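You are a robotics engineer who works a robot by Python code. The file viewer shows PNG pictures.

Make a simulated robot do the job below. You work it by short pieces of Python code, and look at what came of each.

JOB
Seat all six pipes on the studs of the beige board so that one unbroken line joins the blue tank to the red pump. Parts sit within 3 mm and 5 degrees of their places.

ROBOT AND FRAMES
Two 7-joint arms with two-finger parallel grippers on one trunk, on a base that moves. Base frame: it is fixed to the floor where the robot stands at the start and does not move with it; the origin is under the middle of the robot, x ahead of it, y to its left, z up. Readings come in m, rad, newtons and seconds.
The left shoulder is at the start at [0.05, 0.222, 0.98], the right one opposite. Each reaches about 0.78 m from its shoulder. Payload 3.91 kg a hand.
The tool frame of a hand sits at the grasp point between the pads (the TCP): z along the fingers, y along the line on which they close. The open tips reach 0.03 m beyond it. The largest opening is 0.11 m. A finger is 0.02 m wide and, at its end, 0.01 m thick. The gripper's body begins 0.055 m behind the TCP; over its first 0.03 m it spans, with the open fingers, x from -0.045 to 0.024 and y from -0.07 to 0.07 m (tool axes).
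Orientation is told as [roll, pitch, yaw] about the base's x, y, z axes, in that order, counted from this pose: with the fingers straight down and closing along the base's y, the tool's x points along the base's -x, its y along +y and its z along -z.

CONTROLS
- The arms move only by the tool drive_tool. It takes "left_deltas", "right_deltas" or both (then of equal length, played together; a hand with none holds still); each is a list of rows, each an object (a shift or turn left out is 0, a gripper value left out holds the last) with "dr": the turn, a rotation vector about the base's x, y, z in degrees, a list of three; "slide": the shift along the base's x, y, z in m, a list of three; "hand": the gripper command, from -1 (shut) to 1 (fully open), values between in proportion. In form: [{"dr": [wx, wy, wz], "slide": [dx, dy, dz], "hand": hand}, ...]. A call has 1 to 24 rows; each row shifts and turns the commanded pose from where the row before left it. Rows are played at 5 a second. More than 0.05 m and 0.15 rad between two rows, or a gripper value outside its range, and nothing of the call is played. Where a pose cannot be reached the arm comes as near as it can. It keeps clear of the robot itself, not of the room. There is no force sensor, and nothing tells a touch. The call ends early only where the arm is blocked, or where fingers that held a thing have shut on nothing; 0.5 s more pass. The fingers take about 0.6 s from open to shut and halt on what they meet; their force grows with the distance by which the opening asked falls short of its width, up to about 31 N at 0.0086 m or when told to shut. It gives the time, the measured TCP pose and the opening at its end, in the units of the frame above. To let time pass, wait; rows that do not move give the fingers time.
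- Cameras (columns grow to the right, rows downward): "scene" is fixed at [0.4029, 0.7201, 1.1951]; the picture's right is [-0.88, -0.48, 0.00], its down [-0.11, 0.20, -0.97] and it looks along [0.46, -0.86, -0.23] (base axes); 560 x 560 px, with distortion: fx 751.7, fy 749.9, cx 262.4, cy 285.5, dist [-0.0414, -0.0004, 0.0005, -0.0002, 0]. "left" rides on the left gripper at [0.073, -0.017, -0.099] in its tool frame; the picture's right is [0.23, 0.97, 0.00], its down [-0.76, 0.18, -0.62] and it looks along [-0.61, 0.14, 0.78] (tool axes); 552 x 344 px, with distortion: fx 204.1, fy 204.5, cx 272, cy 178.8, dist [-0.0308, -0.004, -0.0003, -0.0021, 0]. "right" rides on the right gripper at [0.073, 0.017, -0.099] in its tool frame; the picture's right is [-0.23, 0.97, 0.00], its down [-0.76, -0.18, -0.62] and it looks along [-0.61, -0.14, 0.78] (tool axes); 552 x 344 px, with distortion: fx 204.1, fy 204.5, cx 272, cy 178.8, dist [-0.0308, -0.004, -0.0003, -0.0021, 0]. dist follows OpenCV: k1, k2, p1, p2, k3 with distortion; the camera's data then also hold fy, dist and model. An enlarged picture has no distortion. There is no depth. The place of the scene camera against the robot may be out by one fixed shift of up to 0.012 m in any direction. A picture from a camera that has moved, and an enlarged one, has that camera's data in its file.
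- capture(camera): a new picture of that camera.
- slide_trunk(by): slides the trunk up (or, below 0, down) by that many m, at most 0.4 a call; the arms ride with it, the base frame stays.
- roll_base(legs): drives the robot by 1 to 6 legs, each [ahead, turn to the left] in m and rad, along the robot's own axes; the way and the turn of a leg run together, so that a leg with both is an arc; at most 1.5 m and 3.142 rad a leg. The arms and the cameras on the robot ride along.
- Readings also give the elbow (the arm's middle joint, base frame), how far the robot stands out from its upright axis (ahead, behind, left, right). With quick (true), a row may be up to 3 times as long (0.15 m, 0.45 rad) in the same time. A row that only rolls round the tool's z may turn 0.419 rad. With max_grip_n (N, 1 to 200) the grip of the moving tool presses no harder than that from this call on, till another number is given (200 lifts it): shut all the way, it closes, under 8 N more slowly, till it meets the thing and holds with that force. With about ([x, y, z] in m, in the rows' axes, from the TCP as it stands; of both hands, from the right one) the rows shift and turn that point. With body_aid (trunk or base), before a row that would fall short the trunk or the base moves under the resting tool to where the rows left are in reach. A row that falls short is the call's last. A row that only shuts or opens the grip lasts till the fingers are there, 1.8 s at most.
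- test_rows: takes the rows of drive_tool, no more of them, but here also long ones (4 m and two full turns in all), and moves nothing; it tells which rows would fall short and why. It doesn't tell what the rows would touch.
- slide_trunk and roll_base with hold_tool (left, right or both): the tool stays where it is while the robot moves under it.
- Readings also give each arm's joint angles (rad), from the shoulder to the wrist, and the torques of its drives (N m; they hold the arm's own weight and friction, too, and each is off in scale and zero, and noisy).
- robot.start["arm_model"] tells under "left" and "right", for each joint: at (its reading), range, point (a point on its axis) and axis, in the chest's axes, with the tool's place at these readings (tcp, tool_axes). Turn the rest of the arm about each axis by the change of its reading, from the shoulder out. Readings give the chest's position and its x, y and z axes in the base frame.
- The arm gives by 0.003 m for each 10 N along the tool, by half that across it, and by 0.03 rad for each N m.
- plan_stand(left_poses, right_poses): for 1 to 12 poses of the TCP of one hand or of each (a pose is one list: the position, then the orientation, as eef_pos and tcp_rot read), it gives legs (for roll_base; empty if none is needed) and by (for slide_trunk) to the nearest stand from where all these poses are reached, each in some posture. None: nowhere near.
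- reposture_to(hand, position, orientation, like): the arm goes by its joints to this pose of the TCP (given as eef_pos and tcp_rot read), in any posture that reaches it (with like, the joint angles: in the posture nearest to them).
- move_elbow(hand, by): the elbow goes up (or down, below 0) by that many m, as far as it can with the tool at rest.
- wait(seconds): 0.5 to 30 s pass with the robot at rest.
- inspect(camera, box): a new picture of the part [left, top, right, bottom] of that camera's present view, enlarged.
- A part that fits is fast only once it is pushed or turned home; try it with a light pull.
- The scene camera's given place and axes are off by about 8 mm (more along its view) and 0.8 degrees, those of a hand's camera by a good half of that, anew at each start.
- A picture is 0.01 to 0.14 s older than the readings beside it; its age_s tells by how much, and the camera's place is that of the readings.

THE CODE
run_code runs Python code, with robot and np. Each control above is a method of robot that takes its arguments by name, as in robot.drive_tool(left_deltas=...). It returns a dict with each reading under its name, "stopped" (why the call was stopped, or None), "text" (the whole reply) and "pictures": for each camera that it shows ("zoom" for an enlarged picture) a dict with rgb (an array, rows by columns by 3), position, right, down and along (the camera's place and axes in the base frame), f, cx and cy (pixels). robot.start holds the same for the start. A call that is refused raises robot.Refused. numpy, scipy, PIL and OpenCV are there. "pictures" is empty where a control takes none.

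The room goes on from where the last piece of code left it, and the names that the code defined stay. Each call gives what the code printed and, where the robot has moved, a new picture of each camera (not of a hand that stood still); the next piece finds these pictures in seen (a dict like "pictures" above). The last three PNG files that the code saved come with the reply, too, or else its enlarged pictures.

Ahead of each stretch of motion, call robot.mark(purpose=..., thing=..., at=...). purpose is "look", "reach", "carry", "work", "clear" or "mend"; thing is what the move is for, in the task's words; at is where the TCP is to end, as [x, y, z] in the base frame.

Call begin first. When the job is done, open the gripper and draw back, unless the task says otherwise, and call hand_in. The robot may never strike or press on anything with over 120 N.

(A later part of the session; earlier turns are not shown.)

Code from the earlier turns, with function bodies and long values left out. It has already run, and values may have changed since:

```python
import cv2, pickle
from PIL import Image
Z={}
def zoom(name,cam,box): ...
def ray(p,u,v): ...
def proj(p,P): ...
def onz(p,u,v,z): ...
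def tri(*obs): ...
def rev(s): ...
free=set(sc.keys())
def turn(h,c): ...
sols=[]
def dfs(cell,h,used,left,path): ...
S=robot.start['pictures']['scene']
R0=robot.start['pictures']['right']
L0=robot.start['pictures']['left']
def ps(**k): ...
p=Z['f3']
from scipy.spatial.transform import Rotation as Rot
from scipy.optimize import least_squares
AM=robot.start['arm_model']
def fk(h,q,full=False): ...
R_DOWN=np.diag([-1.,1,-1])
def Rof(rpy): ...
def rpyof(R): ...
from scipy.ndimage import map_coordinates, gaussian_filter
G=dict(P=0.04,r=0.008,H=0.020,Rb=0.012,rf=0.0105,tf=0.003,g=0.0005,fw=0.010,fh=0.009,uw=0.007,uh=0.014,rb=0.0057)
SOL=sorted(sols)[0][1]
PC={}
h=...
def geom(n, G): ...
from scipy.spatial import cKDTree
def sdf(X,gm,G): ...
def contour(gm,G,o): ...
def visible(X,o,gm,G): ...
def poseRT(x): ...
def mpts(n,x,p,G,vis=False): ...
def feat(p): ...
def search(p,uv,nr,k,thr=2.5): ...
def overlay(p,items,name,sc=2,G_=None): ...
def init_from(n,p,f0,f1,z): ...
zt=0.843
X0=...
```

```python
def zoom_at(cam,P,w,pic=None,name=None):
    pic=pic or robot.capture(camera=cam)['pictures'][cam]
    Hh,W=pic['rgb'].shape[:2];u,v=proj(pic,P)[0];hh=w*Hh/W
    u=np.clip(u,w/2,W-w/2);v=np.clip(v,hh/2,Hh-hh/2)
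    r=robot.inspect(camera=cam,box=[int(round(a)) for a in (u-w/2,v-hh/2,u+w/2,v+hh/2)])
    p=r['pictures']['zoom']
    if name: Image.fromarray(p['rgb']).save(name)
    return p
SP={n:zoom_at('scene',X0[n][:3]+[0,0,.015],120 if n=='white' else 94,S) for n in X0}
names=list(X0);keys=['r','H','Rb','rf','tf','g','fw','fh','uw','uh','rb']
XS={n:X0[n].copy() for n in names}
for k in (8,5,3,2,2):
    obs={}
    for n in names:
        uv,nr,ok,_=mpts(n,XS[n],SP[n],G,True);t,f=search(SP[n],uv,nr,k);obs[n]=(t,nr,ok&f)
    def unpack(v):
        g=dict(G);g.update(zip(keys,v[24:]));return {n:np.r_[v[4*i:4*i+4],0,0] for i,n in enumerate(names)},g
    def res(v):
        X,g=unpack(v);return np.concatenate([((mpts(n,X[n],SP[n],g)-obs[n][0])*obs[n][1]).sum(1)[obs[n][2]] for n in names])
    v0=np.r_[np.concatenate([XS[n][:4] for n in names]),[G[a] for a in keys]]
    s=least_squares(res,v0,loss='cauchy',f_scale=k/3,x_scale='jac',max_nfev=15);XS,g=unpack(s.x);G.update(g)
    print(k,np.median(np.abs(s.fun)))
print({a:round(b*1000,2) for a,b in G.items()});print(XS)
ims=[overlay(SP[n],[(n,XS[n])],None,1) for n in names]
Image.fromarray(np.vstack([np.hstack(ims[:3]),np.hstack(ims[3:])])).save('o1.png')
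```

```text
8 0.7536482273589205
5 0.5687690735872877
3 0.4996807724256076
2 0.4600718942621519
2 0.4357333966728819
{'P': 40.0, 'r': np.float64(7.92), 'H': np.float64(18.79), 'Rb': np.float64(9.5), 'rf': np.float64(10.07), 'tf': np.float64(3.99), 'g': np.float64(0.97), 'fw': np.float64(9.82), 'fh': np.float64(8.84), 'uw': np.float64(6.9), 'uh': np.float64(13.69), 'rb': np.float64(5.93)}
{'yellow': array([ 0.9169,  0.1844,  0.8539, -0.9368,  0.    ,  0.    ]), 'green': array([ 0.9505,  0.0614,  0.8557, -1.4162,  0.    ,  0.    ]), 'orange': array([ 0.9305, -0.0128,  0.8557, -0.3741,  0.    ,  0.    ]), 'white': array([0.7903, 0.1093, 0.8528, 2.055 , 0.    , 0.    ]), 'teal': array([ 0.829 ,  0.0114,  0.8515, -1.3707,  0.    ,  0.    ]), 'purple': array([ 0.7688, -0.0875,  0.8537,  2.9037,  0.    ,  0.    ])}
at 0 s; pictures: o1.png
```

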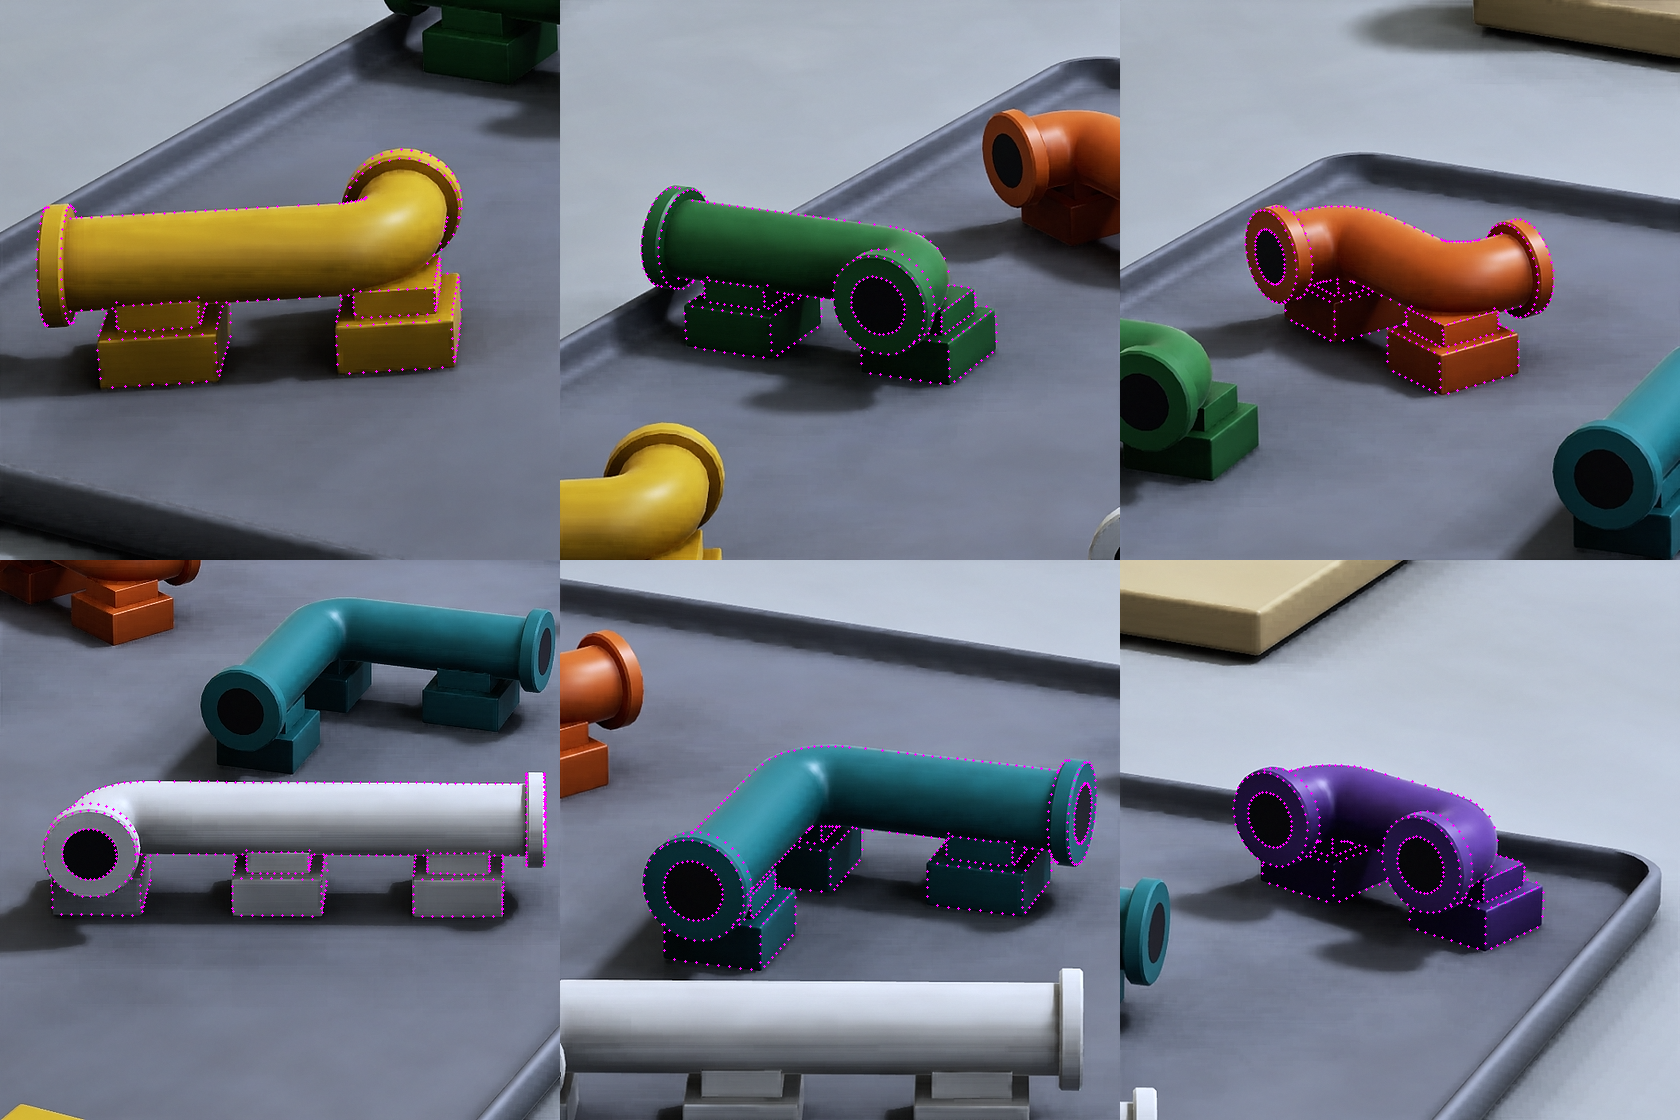

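```python
def ik_step(h,q,P,R):
    rg=np.array(AM[h]['range'])
    def f(v):
        p,T=fk(h,v);return np.r_[(p-P)*100,Rot.from_matrix(T@R.T).as_rotvec()*30,(v-q)*0.3,(v-rg.mean(1))/(rg[:,1]-rg[:,0])*0.1]
    s=least_squares(f,np.clip(q,rg[:,0]+1e-3,rg[:,1]-1e-3),bounds=(rg[:,0],rg[:,1]));return s.x,np.linalg.norm(s.fun[:6])/100
def simu(base,hd,cz,wps):
    Rb=Rot.from_euler('z',hd).as_matrix();c=np.r_[base,cz];q=np.array(AM['left']['at'])
    cur=np.r_[Rb@fk('left',q)[0]+c,np.degrees(hd)]
    for nm,w in wps:
        w=np.array(w,float);em=0;dm=0
        for t in np.linspace(0,1,13)[1:]:
            a=cur+(w-cur)*t;q2,e=ik_step('left',q,Rb.T@(a[:3]-c),Rb.T@Rof([0,0,np.radians(a[3])]));em=max(em,e);dm=max(dm,np.abs(q2-q)[:6].max());q=q2
        cur=w;print(nm,np.round(q,2),'err',round(em,4),'step',round(dm,2),'elbow',Rb@fk('left',q,True)[2][3]+c)
wps=[('over',(0.85,-0.25,1.05,10)),('y',(0.905,0.185,0.89,34)),('yp',(0.925,-0.335,0.9,90)),('o',(0.92,-0.013,0.885,66)),('op',(0.985,-0.275,0.89,90)),('t',(0.82,0.0,0.89,99)),('tp',(0.95,-0.39,0.9,180)),('g',(0.94,0.06,0.89,186)),('gp',(0.965,-0.335,0.9,270)),('pH',(0.76,-0.087,0.97,254)),('p',(0.76,-0.087,0.885,254)),('pp',(0.905,-0.277,0.89,90)),('w',(0.78,0.11,0.89,205)),('wp',(0.887,-0.355,0.9,90))]
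simu([0.258,-0.171],np.radians(-67),1.12,wps)
print('other table legs',onz(R0,95,170,0),onz(R0,52,183,0))
zoom('g1','left',[80,110,240,210]);zoom('g2','left',[310,145,470,245]);zoom('g3','scene',[420,225,560,365]);
```

```text
over [ 1.74  1.67 -1.32  1.75 -1.51  1.98 -1.7 ] err 0.0015 step 0.66 elbow [ 0.7526 -0.0045  1.1234]
y [ 1.71  2.32 -1.66  1.03 -1.66  1.54 -2.66] err 0.0 step 0.18 elbow [0.6215 0.132  1.0915]
yp [ 1.65  1.37 -1.77  1.31 -1.52  1.46 -0.47] err 0.0 step 0.17 elbow [ 0.7775 -0.0889  1.1221]
o [ 1.55  2.16 -1.71  1.5  -1.55  1.41 -1.48] err 0.0 step 0.08 elbow [0.6618 0.1079 1.1203]
op [ 1.49  1.41 -1.62  1.07 -1.52  1.45 -0.75] err 0.0 step 0.08 elbow [ 0.7758 -0.0788  1.1135]
t [ 1.38  2.46 -1.7   1.94 -1.52  1.29 -0.78] err 0.0 step 0.14 elbow [0.5847 0.147  1.1598]
tp [ 1.41  1.14 -1.42  0.98 -1.63  1.54  1.  ] err 0.0 step 0.19 elbow [ 0.7784 -0.158   1.1002]
g [ 1.32  2.16 -1.7   1.26 -1.33  1.3   0.33] err 0.0 step 0.14 elbow [0.6642 0.1036 1.1537]
gp [ 1.3   1.28 -1.3   1.06 -1.65  1.55  2.51] err 0.0 step 0.11 elbow [ 0.7791 -0.1143  1.0979]
pH [ 1.31  2.46 -1.35  2.27 -1.38  1.49  2.28] err 0.0 step 0.17 elbow [0.5864 0.1428 1.1799]
p [ 1.24  2.39 -1.65  2.27 -1.58  1.18  2.33] err 0.0 step 0.03 elbow [0.6077 0.1327 1.1838]
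pp [ 1.24  1.58 -1.37  1.53 -1.56  1.44 -0.45] err 0.0 step 0.08 elbow [ 0.7626 -0.0288  1.1186]
w [ 0.77  2.57 -1.92  1.85 -0.91  0.73  0.45] err 0.0001 step 0.27 elbow [0.5785 0.0979 1.2863]
wp [ 0.79  1.29 -0.69  1.45 -1.78  1.67 -0.34] err 0.0 step 0.21 elbow [ 0.7727 -0.0909  1.0656]
other table legs [ 0.8328 -1.6459  0.    ] [ 0.8566 -2.0973  0.    ]
at 0 s; pictures: g1.png, g2.png, g3.png
```

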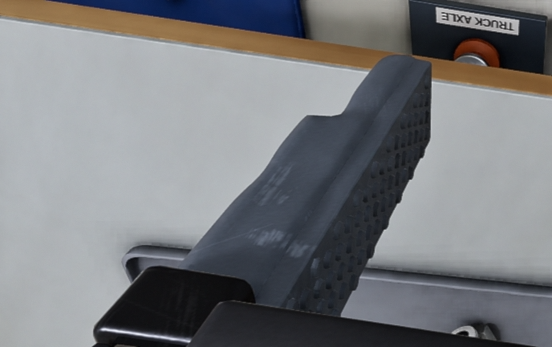

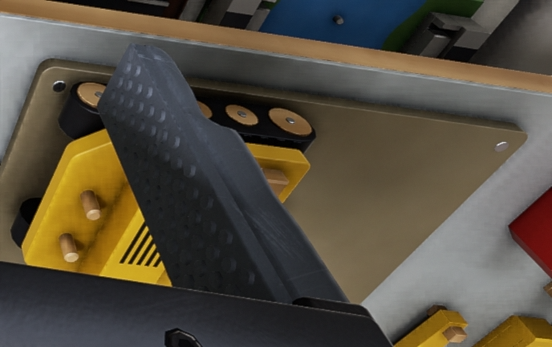

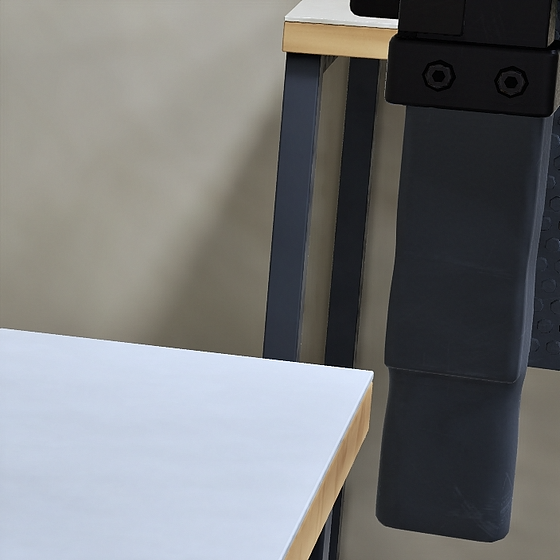

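```python
ST0=robot.start
robot.mark(purpose='reach',thing='yellow pipe',at=[0.905,0.185,0.89])
r=robot.slide_trunk(by=0.15);print(r['text'])
th=np.radians(64);Rr=0.265/np.sin(th)
r=robot.roll_base(legs=[[Rr*th,-th]]);print(r['text']);last=r
```

```text
t: 2.4
left_eef_pos: [0.4605, 0.1633, 1.2086]
left_tcp_rot: [0.001, -0.002, -0.002]
left_grip_width: 0.1097
left_joint angles: [2.108, 0.504, -1.501, 1.276, -1.187, 2.009, -2.267]
left_joint torques: [13.19, -0.62, 2.81, -2.56, 0.13, -0.01, -0.09]
left_elbow: [0.2804, 0.3481, 1.2708]
right_eef_pos: [0.3554, -0.1905, 1.2486]
right_tcp_rot: [0.002, 0.0, 0.002]
right_grip_width: 0.1102
right_joint angles: [2.398, 0.716, -1.623, 1.607, -0.887, 2.009, -2.107]
right_joint torques: [9.79, -3.23, 4.79, -2.45, 0.06, 0.16, 0.03]
right_elbow: [0.2114, -0.403, 1.3054]
trunk travel left (down, up): [-0.372, 0.11]
robot x, y, heading: [-0.0005, -0.0002, 0.002]
stands out: [0.509, 0.293, 0.414, 0.466]
chest position: [0.0008, 0.0001, 1.129]
chest axes: [[1.0, 0.0, -0.0001], [0.0, 1.0, 0.0], [0.0001, 0.0, 1.0]]
t: 5.7
left_eef_pos: [0.6205, -0.5107, 1.2094]
left_tcp_rot: [0.001, -0.002, -1.117]
left_grip_width: 0.1097
left_joint angles: [2.108, 0.504, -1.499, 1.276, -1.187, 2.011, -2.265]
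left_joint torques: [12.17, -0.09, 3.18, -2.31, 0.11, -0.25, -0.02]
left_elbow: [0.7107, -0.2671, 1.2724]
right_eef_pos: [0.257, -0.5723, 1.2492]
right_tcp_rot: [0.001, -0.002, -1.115]
right_grip_width: 0.1102
right_joint angles: [2.398, 0.716, -1.621, 1.606, -0.887, 2.012, -2.107]
right_joint torques: [9.35, -3.12, 4.49, -1.94, -0.03, 0.03, 0.09]
right_elbow: [-0.0008, -0.5372, 1.3037]
trunk travel left (down, up): [-0.372, 0.11]
robot x, y, heading: [0.2685, -0.1688, -1.114]
stands out: [0.508, 0.293, 0.414, 0.466]
chest position: [0.2726, -0.1699, 1.1296]
chest axes: [[0.4402, -0.8979, 0.0005], [0.8979, 0.4402, -0.0002], [-0.0001, 0.0005, 1.0]]
at 6 s; pictures: scene, right, left
```

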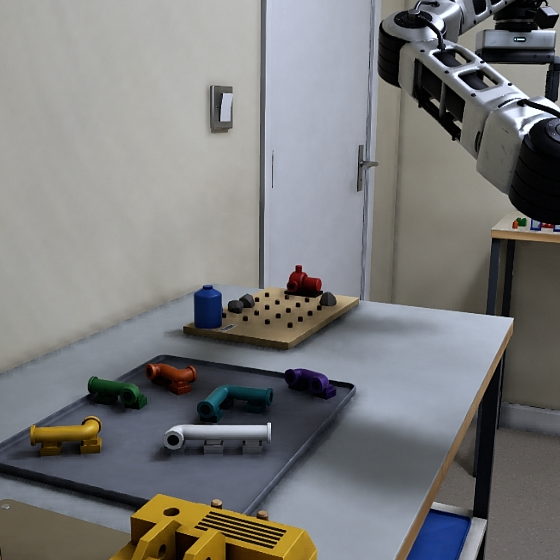

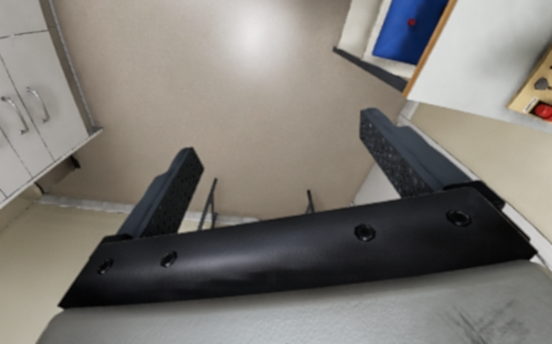

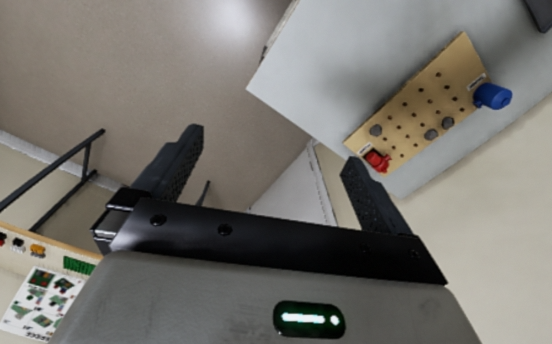

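```python
def TCP(r): return np.array(r['left_eef_pos']),Rof(r['left_tcp_rot'])
def cam_in_tool(r,p):
    t,R=TCP(r);return R.T@(p['position']-t),R.T@np.c_[p['right'],p['down'],p['along']]
print(*cam_in_tool(ST0,L0),sep='\n');print(*cam_in_tool(last,seen['left']),sep='\n');print(last['left_eef_pos'],last['left_tcp_rot'])
BG=dict(rs=0.00375,hs=0.0075,ch=0.0015,cr=0.0012)
CELLS=sorted(free)
def bcontour(o,BG,P):
    X=[];T=[];V=[];ez=np.array([0,0,1.])
    for c in CELLS:
        c=np.array([c[0]*P,-c[1]*P,0]);v=(o-c)*[1,1,0];v/=np.linalg.norm(v);w=np.cross(ez,v)
        def arc(a0,a1,k,rr,z):
            th=np.radians(np.linspace(a0,a1,k))[:,None];X.append(c+ez*z+rr*(v*np.cos(th)+w*np.sin(th)));T.append(-v*np.sin(th)+w*np.cos(th))
        arc(-80,80,9,BG['rs'],0);zs=BG['hs']-BG['ch']
        el=np.arctan2((o-c)[2],np.linalg.norm((o-c)[:2]))
        if el>np.radians(52): arc(110,250,6,BG['rs'],zs)
        else: arc(150,210,6,BG['rs']-BG['cr'],BG['hs'])
        for s in (1,-1): X.append(c+s*w*BG['rs']+ez*np.linspace(.15,.9,3)[:,None]*zs);T.append(np.tile(ez*s,(3,1)))
    return np.vstack(X),np.vstack(T)
def bpts(x,p,BG,P,vis=False):
    R,t=poseRT(x);X,T=bcontour(R.T@(p['position']-t),BG,P);uv=proj(p,X@R.T+t)
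    if not vis: return uv
    d=proj(p,(X+T*1e-4)@R.T+t)-uv;d/=np.linalg.norm(d,axis=1)[:,None]+1e-12;Hh,W=p['rgb'].shape[:2]
    ok=(uv[:,0]>3)&(uv[:,0]<W-4)&(uv[:,1]>3)&(uv[:,1]<Hh-4)&(((X@R.T+t)-p['position'])@p['along']>0.02)
    return uv,np.c_[-d[:,1],d[:,0]],ok,X@R.T+t
def blobs(p):
    im=cv2.GaussianBlur(p['rgb'],(0,0),0.8).astype(float);g=im[...,1]
    dist=np.linalg.norm(p['position']-np.array([0.94,-0.35,0.86]));k=int(p['f']*0.025/dist)|1
    bg=cv2.morphologyEx(g,cv2.MORPH_CLOSE,cv2.getStructuringElement(cv2.MORPH_ELLIPSE,(k,k)))
    m=((g<0.55*bg)&(im[...,0]>im[...,2]+3)).astype(np.uint8)
    n,lab,st,ce=cv2.connectedComponentsWithStats(m);a=(p['f']*0.008/dist)**2
    return ce[1:][(st[1:,4]>0.25*a)&(st[1:,4]<8*a)]
def board_coarse(p,x,rad=0.019):
    B=blobs(p);C=np.array([[c[0]*G['P'],-c[1]*G['P'],BG['hs']*.47] for c in CELLS]);x=np.array(x,float)
    R,t=poseRT(x);W=np.array([onz(p,*b,t[2]+.004) for b in B]);M=C@R.T+t;best=None
    for d in (W[:,None]-M[None]).reshape(-1,3):
        if np.linalg.norm(d[:2])<rad:
            d=d*[1,1,0];e=np.linalg.norm((W[:,None]-M[None]-d)[...,:2],axis=-1);s=np.minimum(e.min(0),.006).sum()
            if best is None or s<best[0]: best=(s,d,e)
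    _,d,e=best;ok=e.min(0)<.006;tg=B[e.argmin(0)];x[:3]+=d;x0=x.copy()
    def f(v):
        R,t=poseRT(v);return np.r_[(proj(p,C@R.T+t)-tg)[ok].ravel(),(v-x0)[4:]*50]
    s=least_squares(f,x,loss='soft_l1',x_scale='jac');return s.x,ok
def board_fit(ps_,x,oks,ks=(3,2,1.5),shape=False):
    x=np.array(x,float)
    for k in ks:
        ob=[]
        for p,okc in zip(ps_,oks):
            uv,nr,ok,_=bpts(x,p,BG,G['P'],True);t,f=search(p,uv,nr,k,8);ob.append((t,nr,ok&f&np.repeat(okc,21)))
        def res(v):
            bg=dict(BG)
            if shape: bg.update(rs=v[6],hs=v[7])
            return np.concatenate([((bpts(v[:6],p,bg,G['P'])-t)*nr).sum(1)[m] for p,(t,nr,m) in zip(ps_,ob)])
        s=least_squares(res,np.r_[x,BG['rs'],BG['hs']] if shape else x,loss='cauchy',f_scale=k/3,x_scale='jac',max_nfev=15);x=s.x[:6]
        if shape: BG.update(rs=s.x[6],hs=s.x[7])
    return x,np.median(np.abs(s.fun)),len(s.fun)
def boverlay(p,x,name,sc=2,im=None):
    if im is None: im=cv2.resize(p['rgb'],None,fx=sc,fy=sc,interpolation=cv2.INTER_CUBIC)
    uv,nr,ok,_=bpts(x,p,BG,G['P'],True)
    for u,v in uv[ok]: cv2.circle(im,(int(round((u+.5)*sc-.5)),int(round((v+.5)*sc-.5))),1,(0,255,255),-1)
    if name: Image.fromarray(im).save(name)
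    return im
SB=zoom_at('scene',[0.95,-0.355,0.865],110,S)
x,ok=board_coarse(SB,[0.9,-0.278,0.86,0.02,0,0]);XBS,e,m=board_fit([SB],x,[ok],shape=True);print('scene',ok.sum(),XBS,e,m,BG);boverlay(SB,XBS,'o1.png')
p1=zoom_at('left',[0.94,-0.355,0.865],180,seen['left'])
x,ok=board_coarse(p1,[0.885,-0.278,0.86,0.04,0,0],0.03);x1,e,m=board_fit([p1],x,[ok]);print('left',ok.sum(),x1,e,m);boverlay(p1,x1,'o2.png')
x,ok=board_coarse(Z['l1'],x1,0.03);x0,e,m=board_fit([Z['l1']],x,[ok]);print('left0',ok.sum(),x0,e,m)
```

```text
[ 0.0739 -0.0178 -0.0966]
[[ 0.2282 -0.7627 -0.6053]
 [ 0.9736  0.1794  0.141 ]
 [ 0.0011 -0.6214  0.7835]]
[ 0.0721 -0.0169 -0.098 ]
[[ 0.2301 -0.7619 -0.6055]
 [ 0.9732  0.1803  0.1427]
 [ 0.0004 -0.6221  0.783 ]]
[0.6205, -0.5107, 1.2094] [0.001, -0.002, -1.117]
scene 12 [ 0.9066 -0.2654  0.8629  0.0289 -0.0007 -0.009 ] 0.23934567685874358 252 {'rs': np.float64(0.003907859781548677), 'hs': np.float64(0.00750033293754491), 'ch': 0.0015, 'cr': 0.0012}
left 17 [ 0.8997 -0.2988  0.8464  0.0334  0.0011  0.0003] 0.25483276494429424 357
left0 17 [ 0.9033 -0.2924  0.8439  0.0308 -0.0006  0.001 ] 0.2709446723566094 357
at 6 s; pictures: o1.png, o2.png
```

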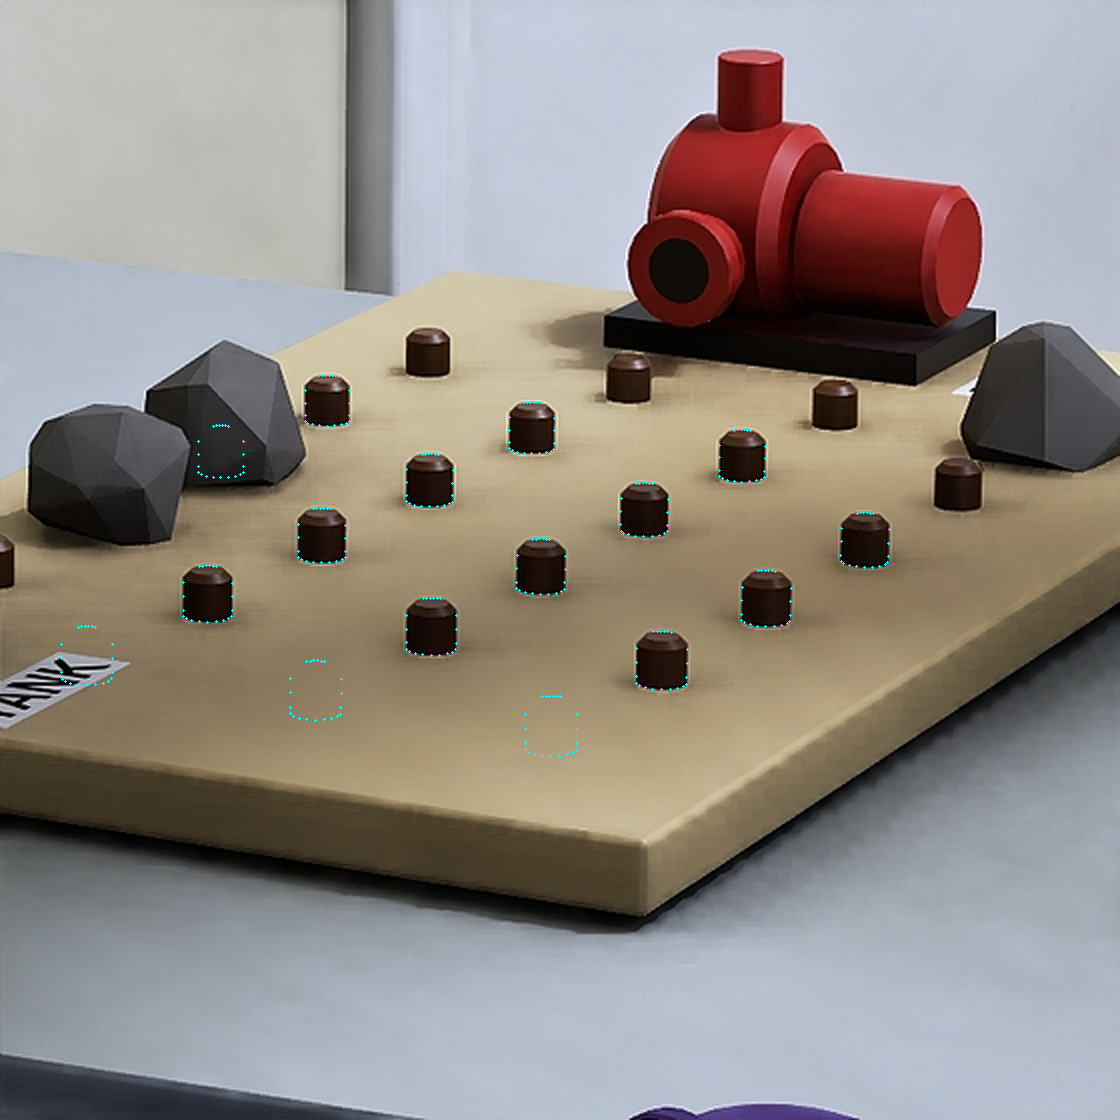

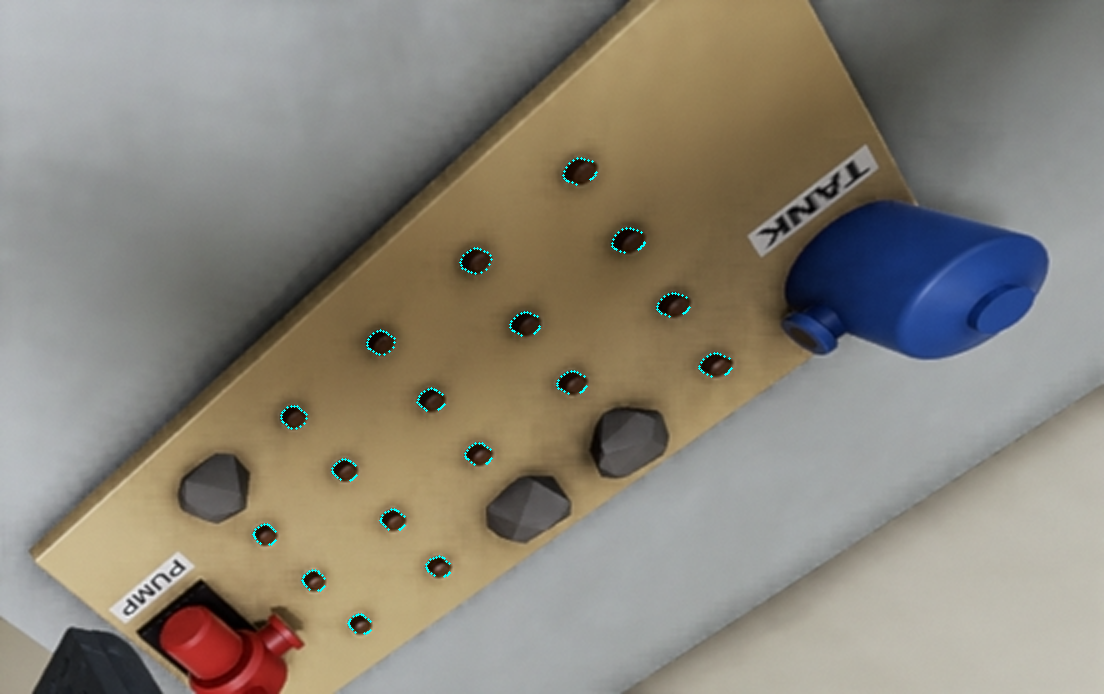

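```python
x,ok=board_coarse(SB,XBS+[0.001,-0.04,0,0,0,0]);XBS,e,m=board_fit([SB],x,[ok],shape=True);print('scene',ok.sum(),XBS,e,m,BG)
def M4(x):
    R,t=poseRT(x);M=np.eye(4);M[:3,:3]=R;M[:3,3]=t;return M
def X6(M):
    e=Rot.from_matrix(M[:3,:3]).as_euler('xyz');return np.r_[M[:3,3],e[2],e[0],e[1]]
inv=np.linalg.inv
XB=np.r_[((x0+x1)/2)[:4],0,0]
TS=M4(XB)@inv(M4(XBS));print(X6(TS))
XT={n:X6(TS@M4(XS[n])) for n in names}
for n in names: print(n,XT[n])
def camM(p):
    M=np.eye(4);U,_,V=np.linalg.svd(np.c_[p['right'],p['down'],p['along']]);M[:3,:3]=U@V;M[:3,3]=p['position'];return M
def tcpM(r):
    M=np.eye(4);M[:3,3],M[:3,:3]=TCP(r);return M
LOG=[dict(obj='board',cam=camM(Z['l1']),tcp=tcpM(ST0),rel=inv(camM(Z['l1']))@M4(x0),far=2),dict(obj='board',cam=camM(p1),tcp=tcpM(last),rel=inv(camM(p1))@M4(x1),far=1)]
# finger outline in the tool frame (nominal mount)
CN=np.eye(4);CN[:3,3]=[0.073,-0.017,-0.099];CN[:3,:3]=Rot.from_matrix([cam_in_tool(ST0,L0)[1],cam_in_tool(last,seen['left'])[1]]).mean().as_matrix()
def withM(p,M):
    q=dict(p);q.update(position=M[:3,3].copy(),right=M[:3,0].copy(),down=M[:3,1].copy(),along=M[:3,2].copy());return q
for nm,qs in (('g1',[(430,62),(385,58),(342,114),(305,117),(250,185),(185,262)]),('g2',[(133,45),(170,55),(208,120),(235,131),(280,205),(345,300)])):
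    for q in qs:
        o,d=ray(withM(Z[nm],CN),*q);print(nm,q,o+d*(0.01-o[0])/d[0])
def rows_path(cur,wps,hand=None,step=0.04,dstep=8.0,n=None):
    # cur, wps: [x,y,z,yaw deg]; a smooth curve through the way points
    from scipy.interpolate import PchipInterpolator
    A=np.vstack([cur,wps]).astype(float);d=np.diff(A,axis=0)
    c=np.maximum(np.linalg.norm(d[:,:3],axis=1)/step,np.abs(d[:,3])/dstep);s=np.r_[0,np.cumsum(np.maximum(c,1e-3))]
    n=n or max(1,int(np.ceil(s[-1])));f=PchipInterpolator(s,A)
    while True:
        B=f(np.linspace(0,s[-1],n+1));D=np.diff(B,axis=0)
        if np.linalg.norm(D[:,:3],axis=1).max()<0.049 and np.abs(D[:,3]).max()<8.5: break
        n+=1
    rows=[{'slide':[float(a) for a in d[:3]],'dr':[0,0,float(d[3])]} for d in D]
    if hand is not None:
        k,v=hand;rows[min(k,len(rows)-1)]['hand']=float(v)
    return rows
def hv(w): return 2*w/0.11-1
cur=np.r_[last['left_eef_pos'],np.degrees(last['left_tcp_rot'][2])]
rw=rows_path(cur,[[0.80,-0.45,1.08,-25],[0.93,-0.33,0.985,5],[0.93,-0.05,0.97,30],[0.912,0.195,0.94,35]]);print(len(rw))
print(robot.test_rows(left_deltas=rw[:24])['text'])
```

```text
scene 15 [ 0.9076 -0.3051  0.863   0.029  -0.0005 -0.0091] 0.2435727393680705 299 {'rs': np.float64(0.0039140457930390135), 'hs': np.float64(0.007487474508110281), 'ch': 0.0015, 'cr': 0.0012}
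[-0.0149  0.0069 -0.0095  0.0031  0.0002  0.0091]
yellow [ 0.9091  0.194   0.836  -0.9337 -0.0072  0.0055]
green [ 0.9432  0.071   0.8376 -1.4131 -0.0089  0.0016]
orange [ 0.9233 -0.0032  0.8377 -0.371  -0.0031  0.0085]
white [ 0.7828  0.1185  0.8361  2.0581  0.0079 -0.0044]
teal [ 0.8218  0.0206  0.8345 -1.3676 -0.0089  0.002 ]
purple [ 0.762  -0.0784  0.8372  2.9068  0.0019 -0.0089]
g1 (430, 62) [ 0.01   -0.0471  0.0236]
g1 (385, 58) [ 0.01   -0.0548  0.0214]
g1 (342, 114) [ 0.01   -0.0548 -0.0005]
g1 (305, 117) [ 0.01   -0.0594 -0.0035]
g1 (250, 185) [ 0.01   -0.0591 -0.0225]
g1 (185, 262) [ 0.01   -0.0591 -0.0386]
g2 (133, 45) [0.01   0.0556 0.0248]
g2 (170, 55) [0.01   0.0641 0.0238]
g2 (208, 120) [0.01   0.0633 0.0007]
g2 (235, 131) [ 0.01    0.0682 -0.0012]
g2 (280, 205) [ 0.01    0.0673 -0.0209]
g2 (345, 300) [ 0.01    0.0678 -0.0399]
24
every row is in reach
at 6 s; pictures: scene
```

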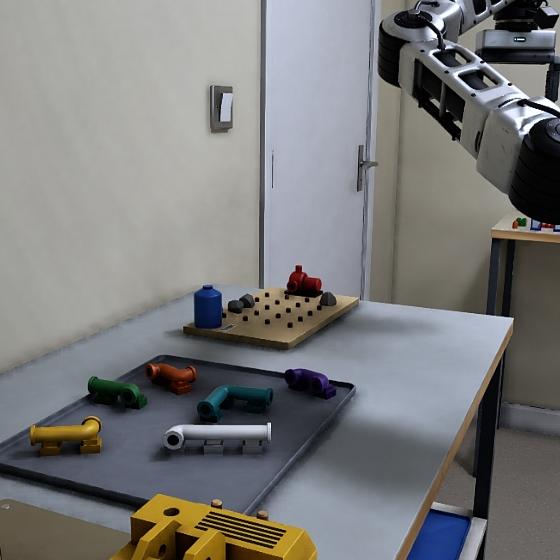

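```python
def drive(rows,**k):
    global last
    r=robot.drive_tool(left_deltas=rows,**k);last=r
    print('stopped',r['stopped'],'| tcp',r['left_eef_pos'],np.round(np.degrees(r['left_tcp_rot']),2),'w',r['left_grip_width'],'\n q',r['left_joint angles'],'\n tq',r['left_joint torques'],'chest',r['chest position'])
    return r
CMD=cur.copy()
def go(wps,hand=None,step=0.04,n=None,**k):
    global CMD
    rows=rows_path(CMD,wps,hand,step,n=n);r=drive(rows,**k);CMD=np.array(wps[-1],float)
    if r['stopped']: print(r['text'])
    return r
robot.mark(purpose='reach',thing='yellow pipe',at=[0.909,0.194,0.876])
r=go([[0.78,-0.44,1.09,-30],[0.89,-0.32,1.0,2]])
pic=r['pictures']['left'];print(*cam_in_tool(r,pic),sep='\n')
c2=robot.capture(camera='left');print(c2['pictures']['left']['position'],pic['position'],c2.keys())
p2=zoom_at('left',[0.96,-0.375,0.85],260)
x,ok=board_coarse(p2,XB);x2,e,m=board_fit([p2],x,[ok]);print(ok.sum(),x2,e,m);boverlay(p2,x2,'o1.png');
```

```text
stopped None | tcp [0.8906, -0.3208, 1.0014] [-0.06 -0.06  1.89] w 0.1097 
 q [2.075, 1.372, -1.972, 1.532, -1.48, 1.669, -1.845] 
 tq [7.86, -4.34, 3.87, -1.47, -0.05, -0.01, -0.09] chest [0.2709, -0.1699, 1.1312]
Traceback (most recent call last):
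  File "code14", line 14, in <module>
    pic=r['pictures']['left'];print(*cam_in_tool(r,pic),sep='\n')
        ~~~~~~~~~~~~~^^^^^^^^
KeyError: 'left'
at 8 s; pictures: scene, left
```

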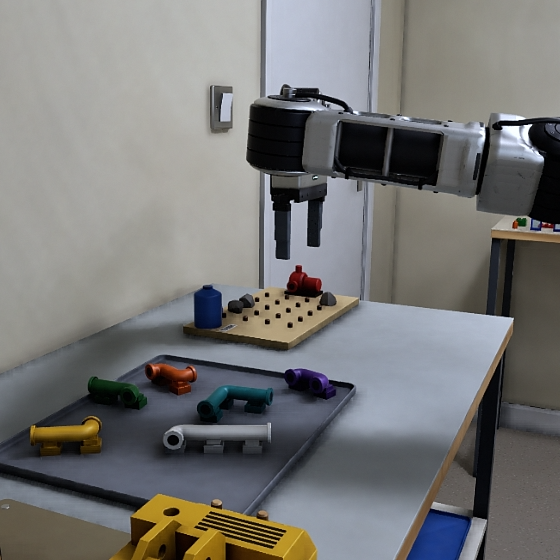

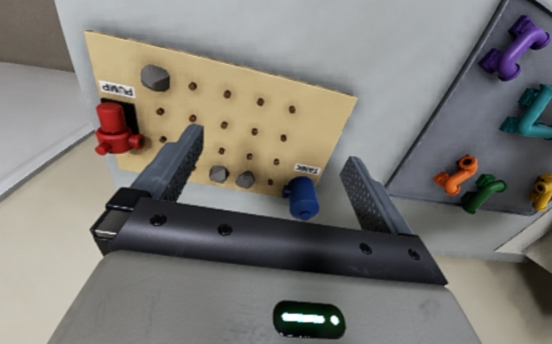

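```python
pic=seen['left'];print(*cam_in_tool(last,pic),sep='\n')
c2=robot.capture(camera='left');print(c2['pictures']['left']['position'],pic['position'],c2.keys(),c2.get('left_eef_pos'))
p2=zoom_at('left',[0.96,-0.375,0.85],200)
x,ok=board_coarse(p2,XB);x2,e,m=board_fit([p2],x,[ok]);print(ok.sum(),x2,e,m);boverlay(p2,x2,'o1.png')
LOG.append(dict(obj='board',cam=camM(p2),tcp=tcpM(last),rel=inv(camM(p2))@M4(x2),far=0))
pf=zoom_at('scene',np.array(last['left_eef_pos'])+[0,0,.03],94,S,'o2.png');FS=[(pf,tcpM(last),camM(p2))]
p3=zoom_at('left',[0.86,-0.02,0.85],200,name='o3.png')
```

```text
[ 0.0738 -0.0178 -0.097 ]
[[ 0.2283 -0.7604 -0.6079]
 [ 0.9736  0.1784  0.1426]
 [ 0.0001 -0.6244  0.7811]]
[ 0.8173 -0.3409  1.0983] [ 0.8173 -0.3409  1.0983] dict_keys(['stopped', 'text', 'taken', 'pictures']) None
15 [ 0.8984 -0.2934  0.8456  0.0305  0.0003  0.0002] 0.22241076165590262 305
at 8 s; pictures: o1.png, o2.png, o3.png
```

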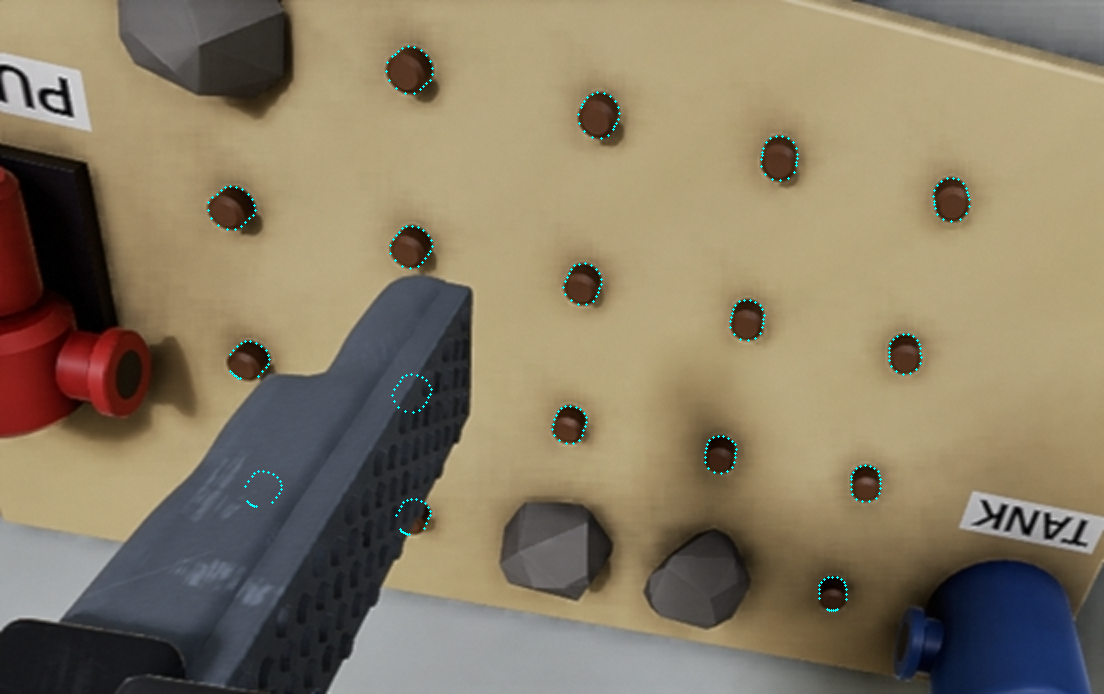

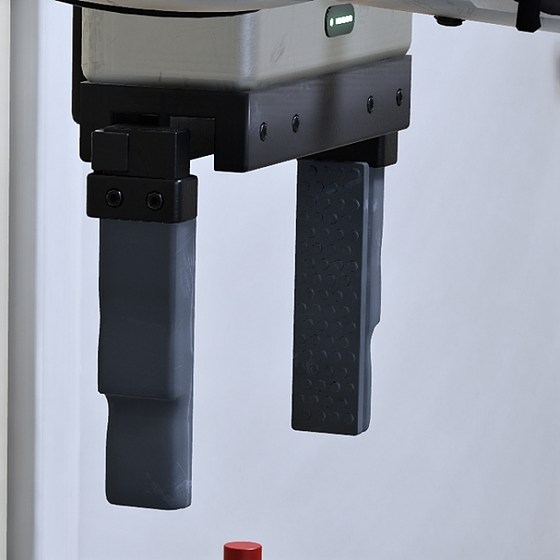

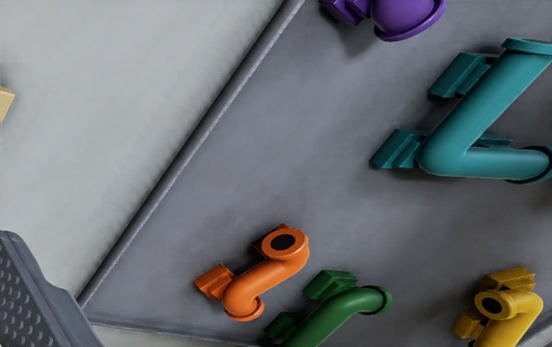

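```python
GR={'yellow':([0,0.006],90,0.012),'green':([0,0.006],270,0.012),'white':([0,-0.004],90,0.012),'orange':([0,0],90,0.002),'purple':([0,0],90,0.002)}
def grasp_pose(n,x):
    g,a,tz=GR[n];R=Rot.from_euler('z',x[3]).as_matrix();return np.r_[x[:3]+R@np.r_[g,tz+0.03],np.degrees(x[3])+a]
gp=grasp_pose('yellow',XT['yellow']+[-0.007,-0.003,0,0,0,0]);print(gp)
r=go([[0.915,-0.08,0.985,20],[gp[0],gp[1],0.922,gp[3]]],hand=(3,hv(0.05)))
p=zoom_at('left',np.r_[gp[:2],0.85],200,name='o1.png')
```

```text
[ 0.907   0.1945  0.878  36.5018]
stopped None | tcp [0.9041, 0.1941, 0.9232] [-0.29  0.34 36.5 ] w 0.0503 
 q [1.669, 2.323, -1.597, 1.133, -1.646, 1.583, -2.58] 
 tq [-5.33, -1.64, 3.4, -0.73, 0.08, -0.16, -0.01] chest [0.271, -0.1698, 1.131]
at 11 s; pictures: scene, left, o1.png
```

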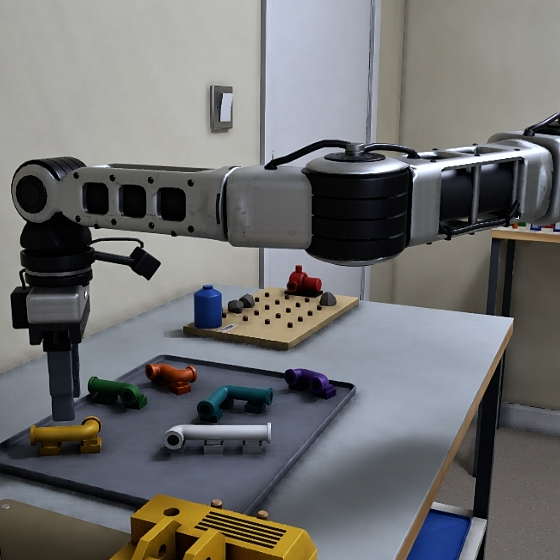

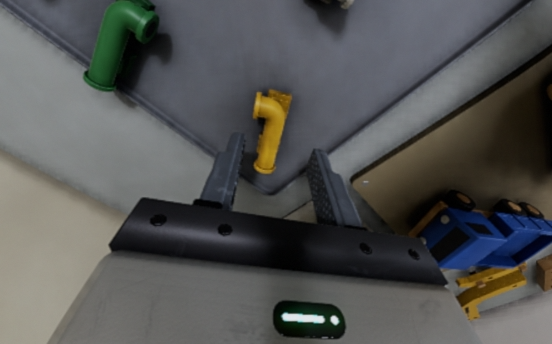

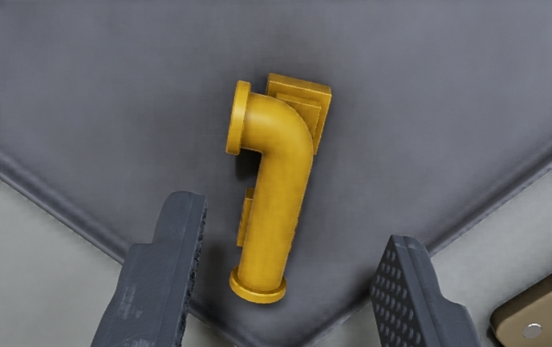

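```python
def pipe_coarse(n,p,x,rng=0.012,mask=None):
    F=feat(p);gx=cv2.Sobel(F,cv2.CV_64F,1,0);gy=cv2.Sobel(F,cv2.CV_64F,0,1)
    J=[gaussian_filter(a.sum(-1)/(1+np.sqrt((gx*gx+gy*gy).sum(-1)))**1.4,2) for a in (gx*gx,gx*gy,gy*gy)]
    uv,nr,ok,W=mpts(n,x,p,G,True)
    if mask is not None: ok&=mask(W,p)
    W=W[ok];nr=nr[ok];best=(-1,)
    for dx in np.arange(-rng,rng+1e-6,0.0007):
        for dy in np.arange(-rng,rng+1e-6,0.0007):
            q=proj(p,W+[dx,dy,0]);a,b,c=[map_coordinates(j,[q[:,1],q[:,0]],order=0) for j in J]
            s=(a*nr[:,0]**2+2*b*nr[:,0]*nr[:,1]+c*nr[:,1]**2).sum()
            if s>best[0]: best=(s,dx,dy)
    return np.array(x)+[best[1],best[2],0,0,0,0]
def pipe_fit(n,ps_,x,ks=(6,4,2.5,1.5,1.5),fix=(),mask=None):
    x=np.array(x,float);fr=[i for i in range(6) if i not in fix]
    for k in ks:
        ob=[]
        for p in ps_:
            uv,nr,ok,W=mpts(n,x,p,G,True);t,f=search(p,uv,nr,k)
            if mask is not None: ok&=mask(W,p)
            ob.append((t,nr,ok&f))
        def res(v):
            y=x.copy();y[fr]=v
            return np.concatenate([((mpts(n,y,p,G)-t)*nr).sum(1)[m] for p,(t,nr,m) in zip(ps_,ob)])
        s=least_squares(res,x[fr],loss='cauchy',f_scale=k/3,x_scale='jac',max_nfev=12);x[fr]=s.x
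    return x,round(float(np.median(np.abs(s.fun))),2),len(s.fun)
print(*cam_in_tool(last,p),sep='\n')
x=pipe_coarse('yellow',p,np.r_[XT['yellow'][:4],0,0]);xy,e,m=pipe_fit('yellow',[p],x,fix=(4,5));print(xy,e,m,pipe_fit('yellow',[p],xy))
py=p;o=overlay(p,[('yellow',xy)],None)
LOG.append(dict(obj='yellow',cam=camM(p),tcp=tcpM(last),rel=inv(camM(p))@M4(xy),far=0))
fa=robot.inspect(camera='left',box=[185,122,277,179])['pictures']['zoom'];fb=robot.inspect(camera='left',box=[278,140,370,197])['pictures']['zoom']
Image.fromarray(o).save('o1.png')
Image.fromarray(cv2.resize(np.vstack([fa['rgb'],fb['rgb']]),None,fx=2,fy=2,interpolation=cv2.INTER_CUBIC)).save('o2.png')
pf=zoom_at('scene',[0.915,0.184,0.9],110,S);FS.append((pf,tcpM(last),camM(p)))
Image.fromarray(cv2.resize(pf['rgb'],None,fx=2,fy=2,interpolation=cv2.INTER_CUBIC)).save('o3.png')
```

```text
[ 0.0736 -0.0176 -0.0985]
[[ 0.2257 -0.7598 -0.6096]
 [ 0.9742  0.1758  0.1415]
 [-0.0004 -0.6258  0.78  ]]
[ 0.9067  0.1971  0.8374 -0.9189  0.      0.    ] 0.28 315 (array([ 0.9065,  0.1968,  0.8378, -0.9189, -0.0177, -0.0021]), 0.28, 314)
at 11 s; pictures: o1.png, o2.png, o3.png
```

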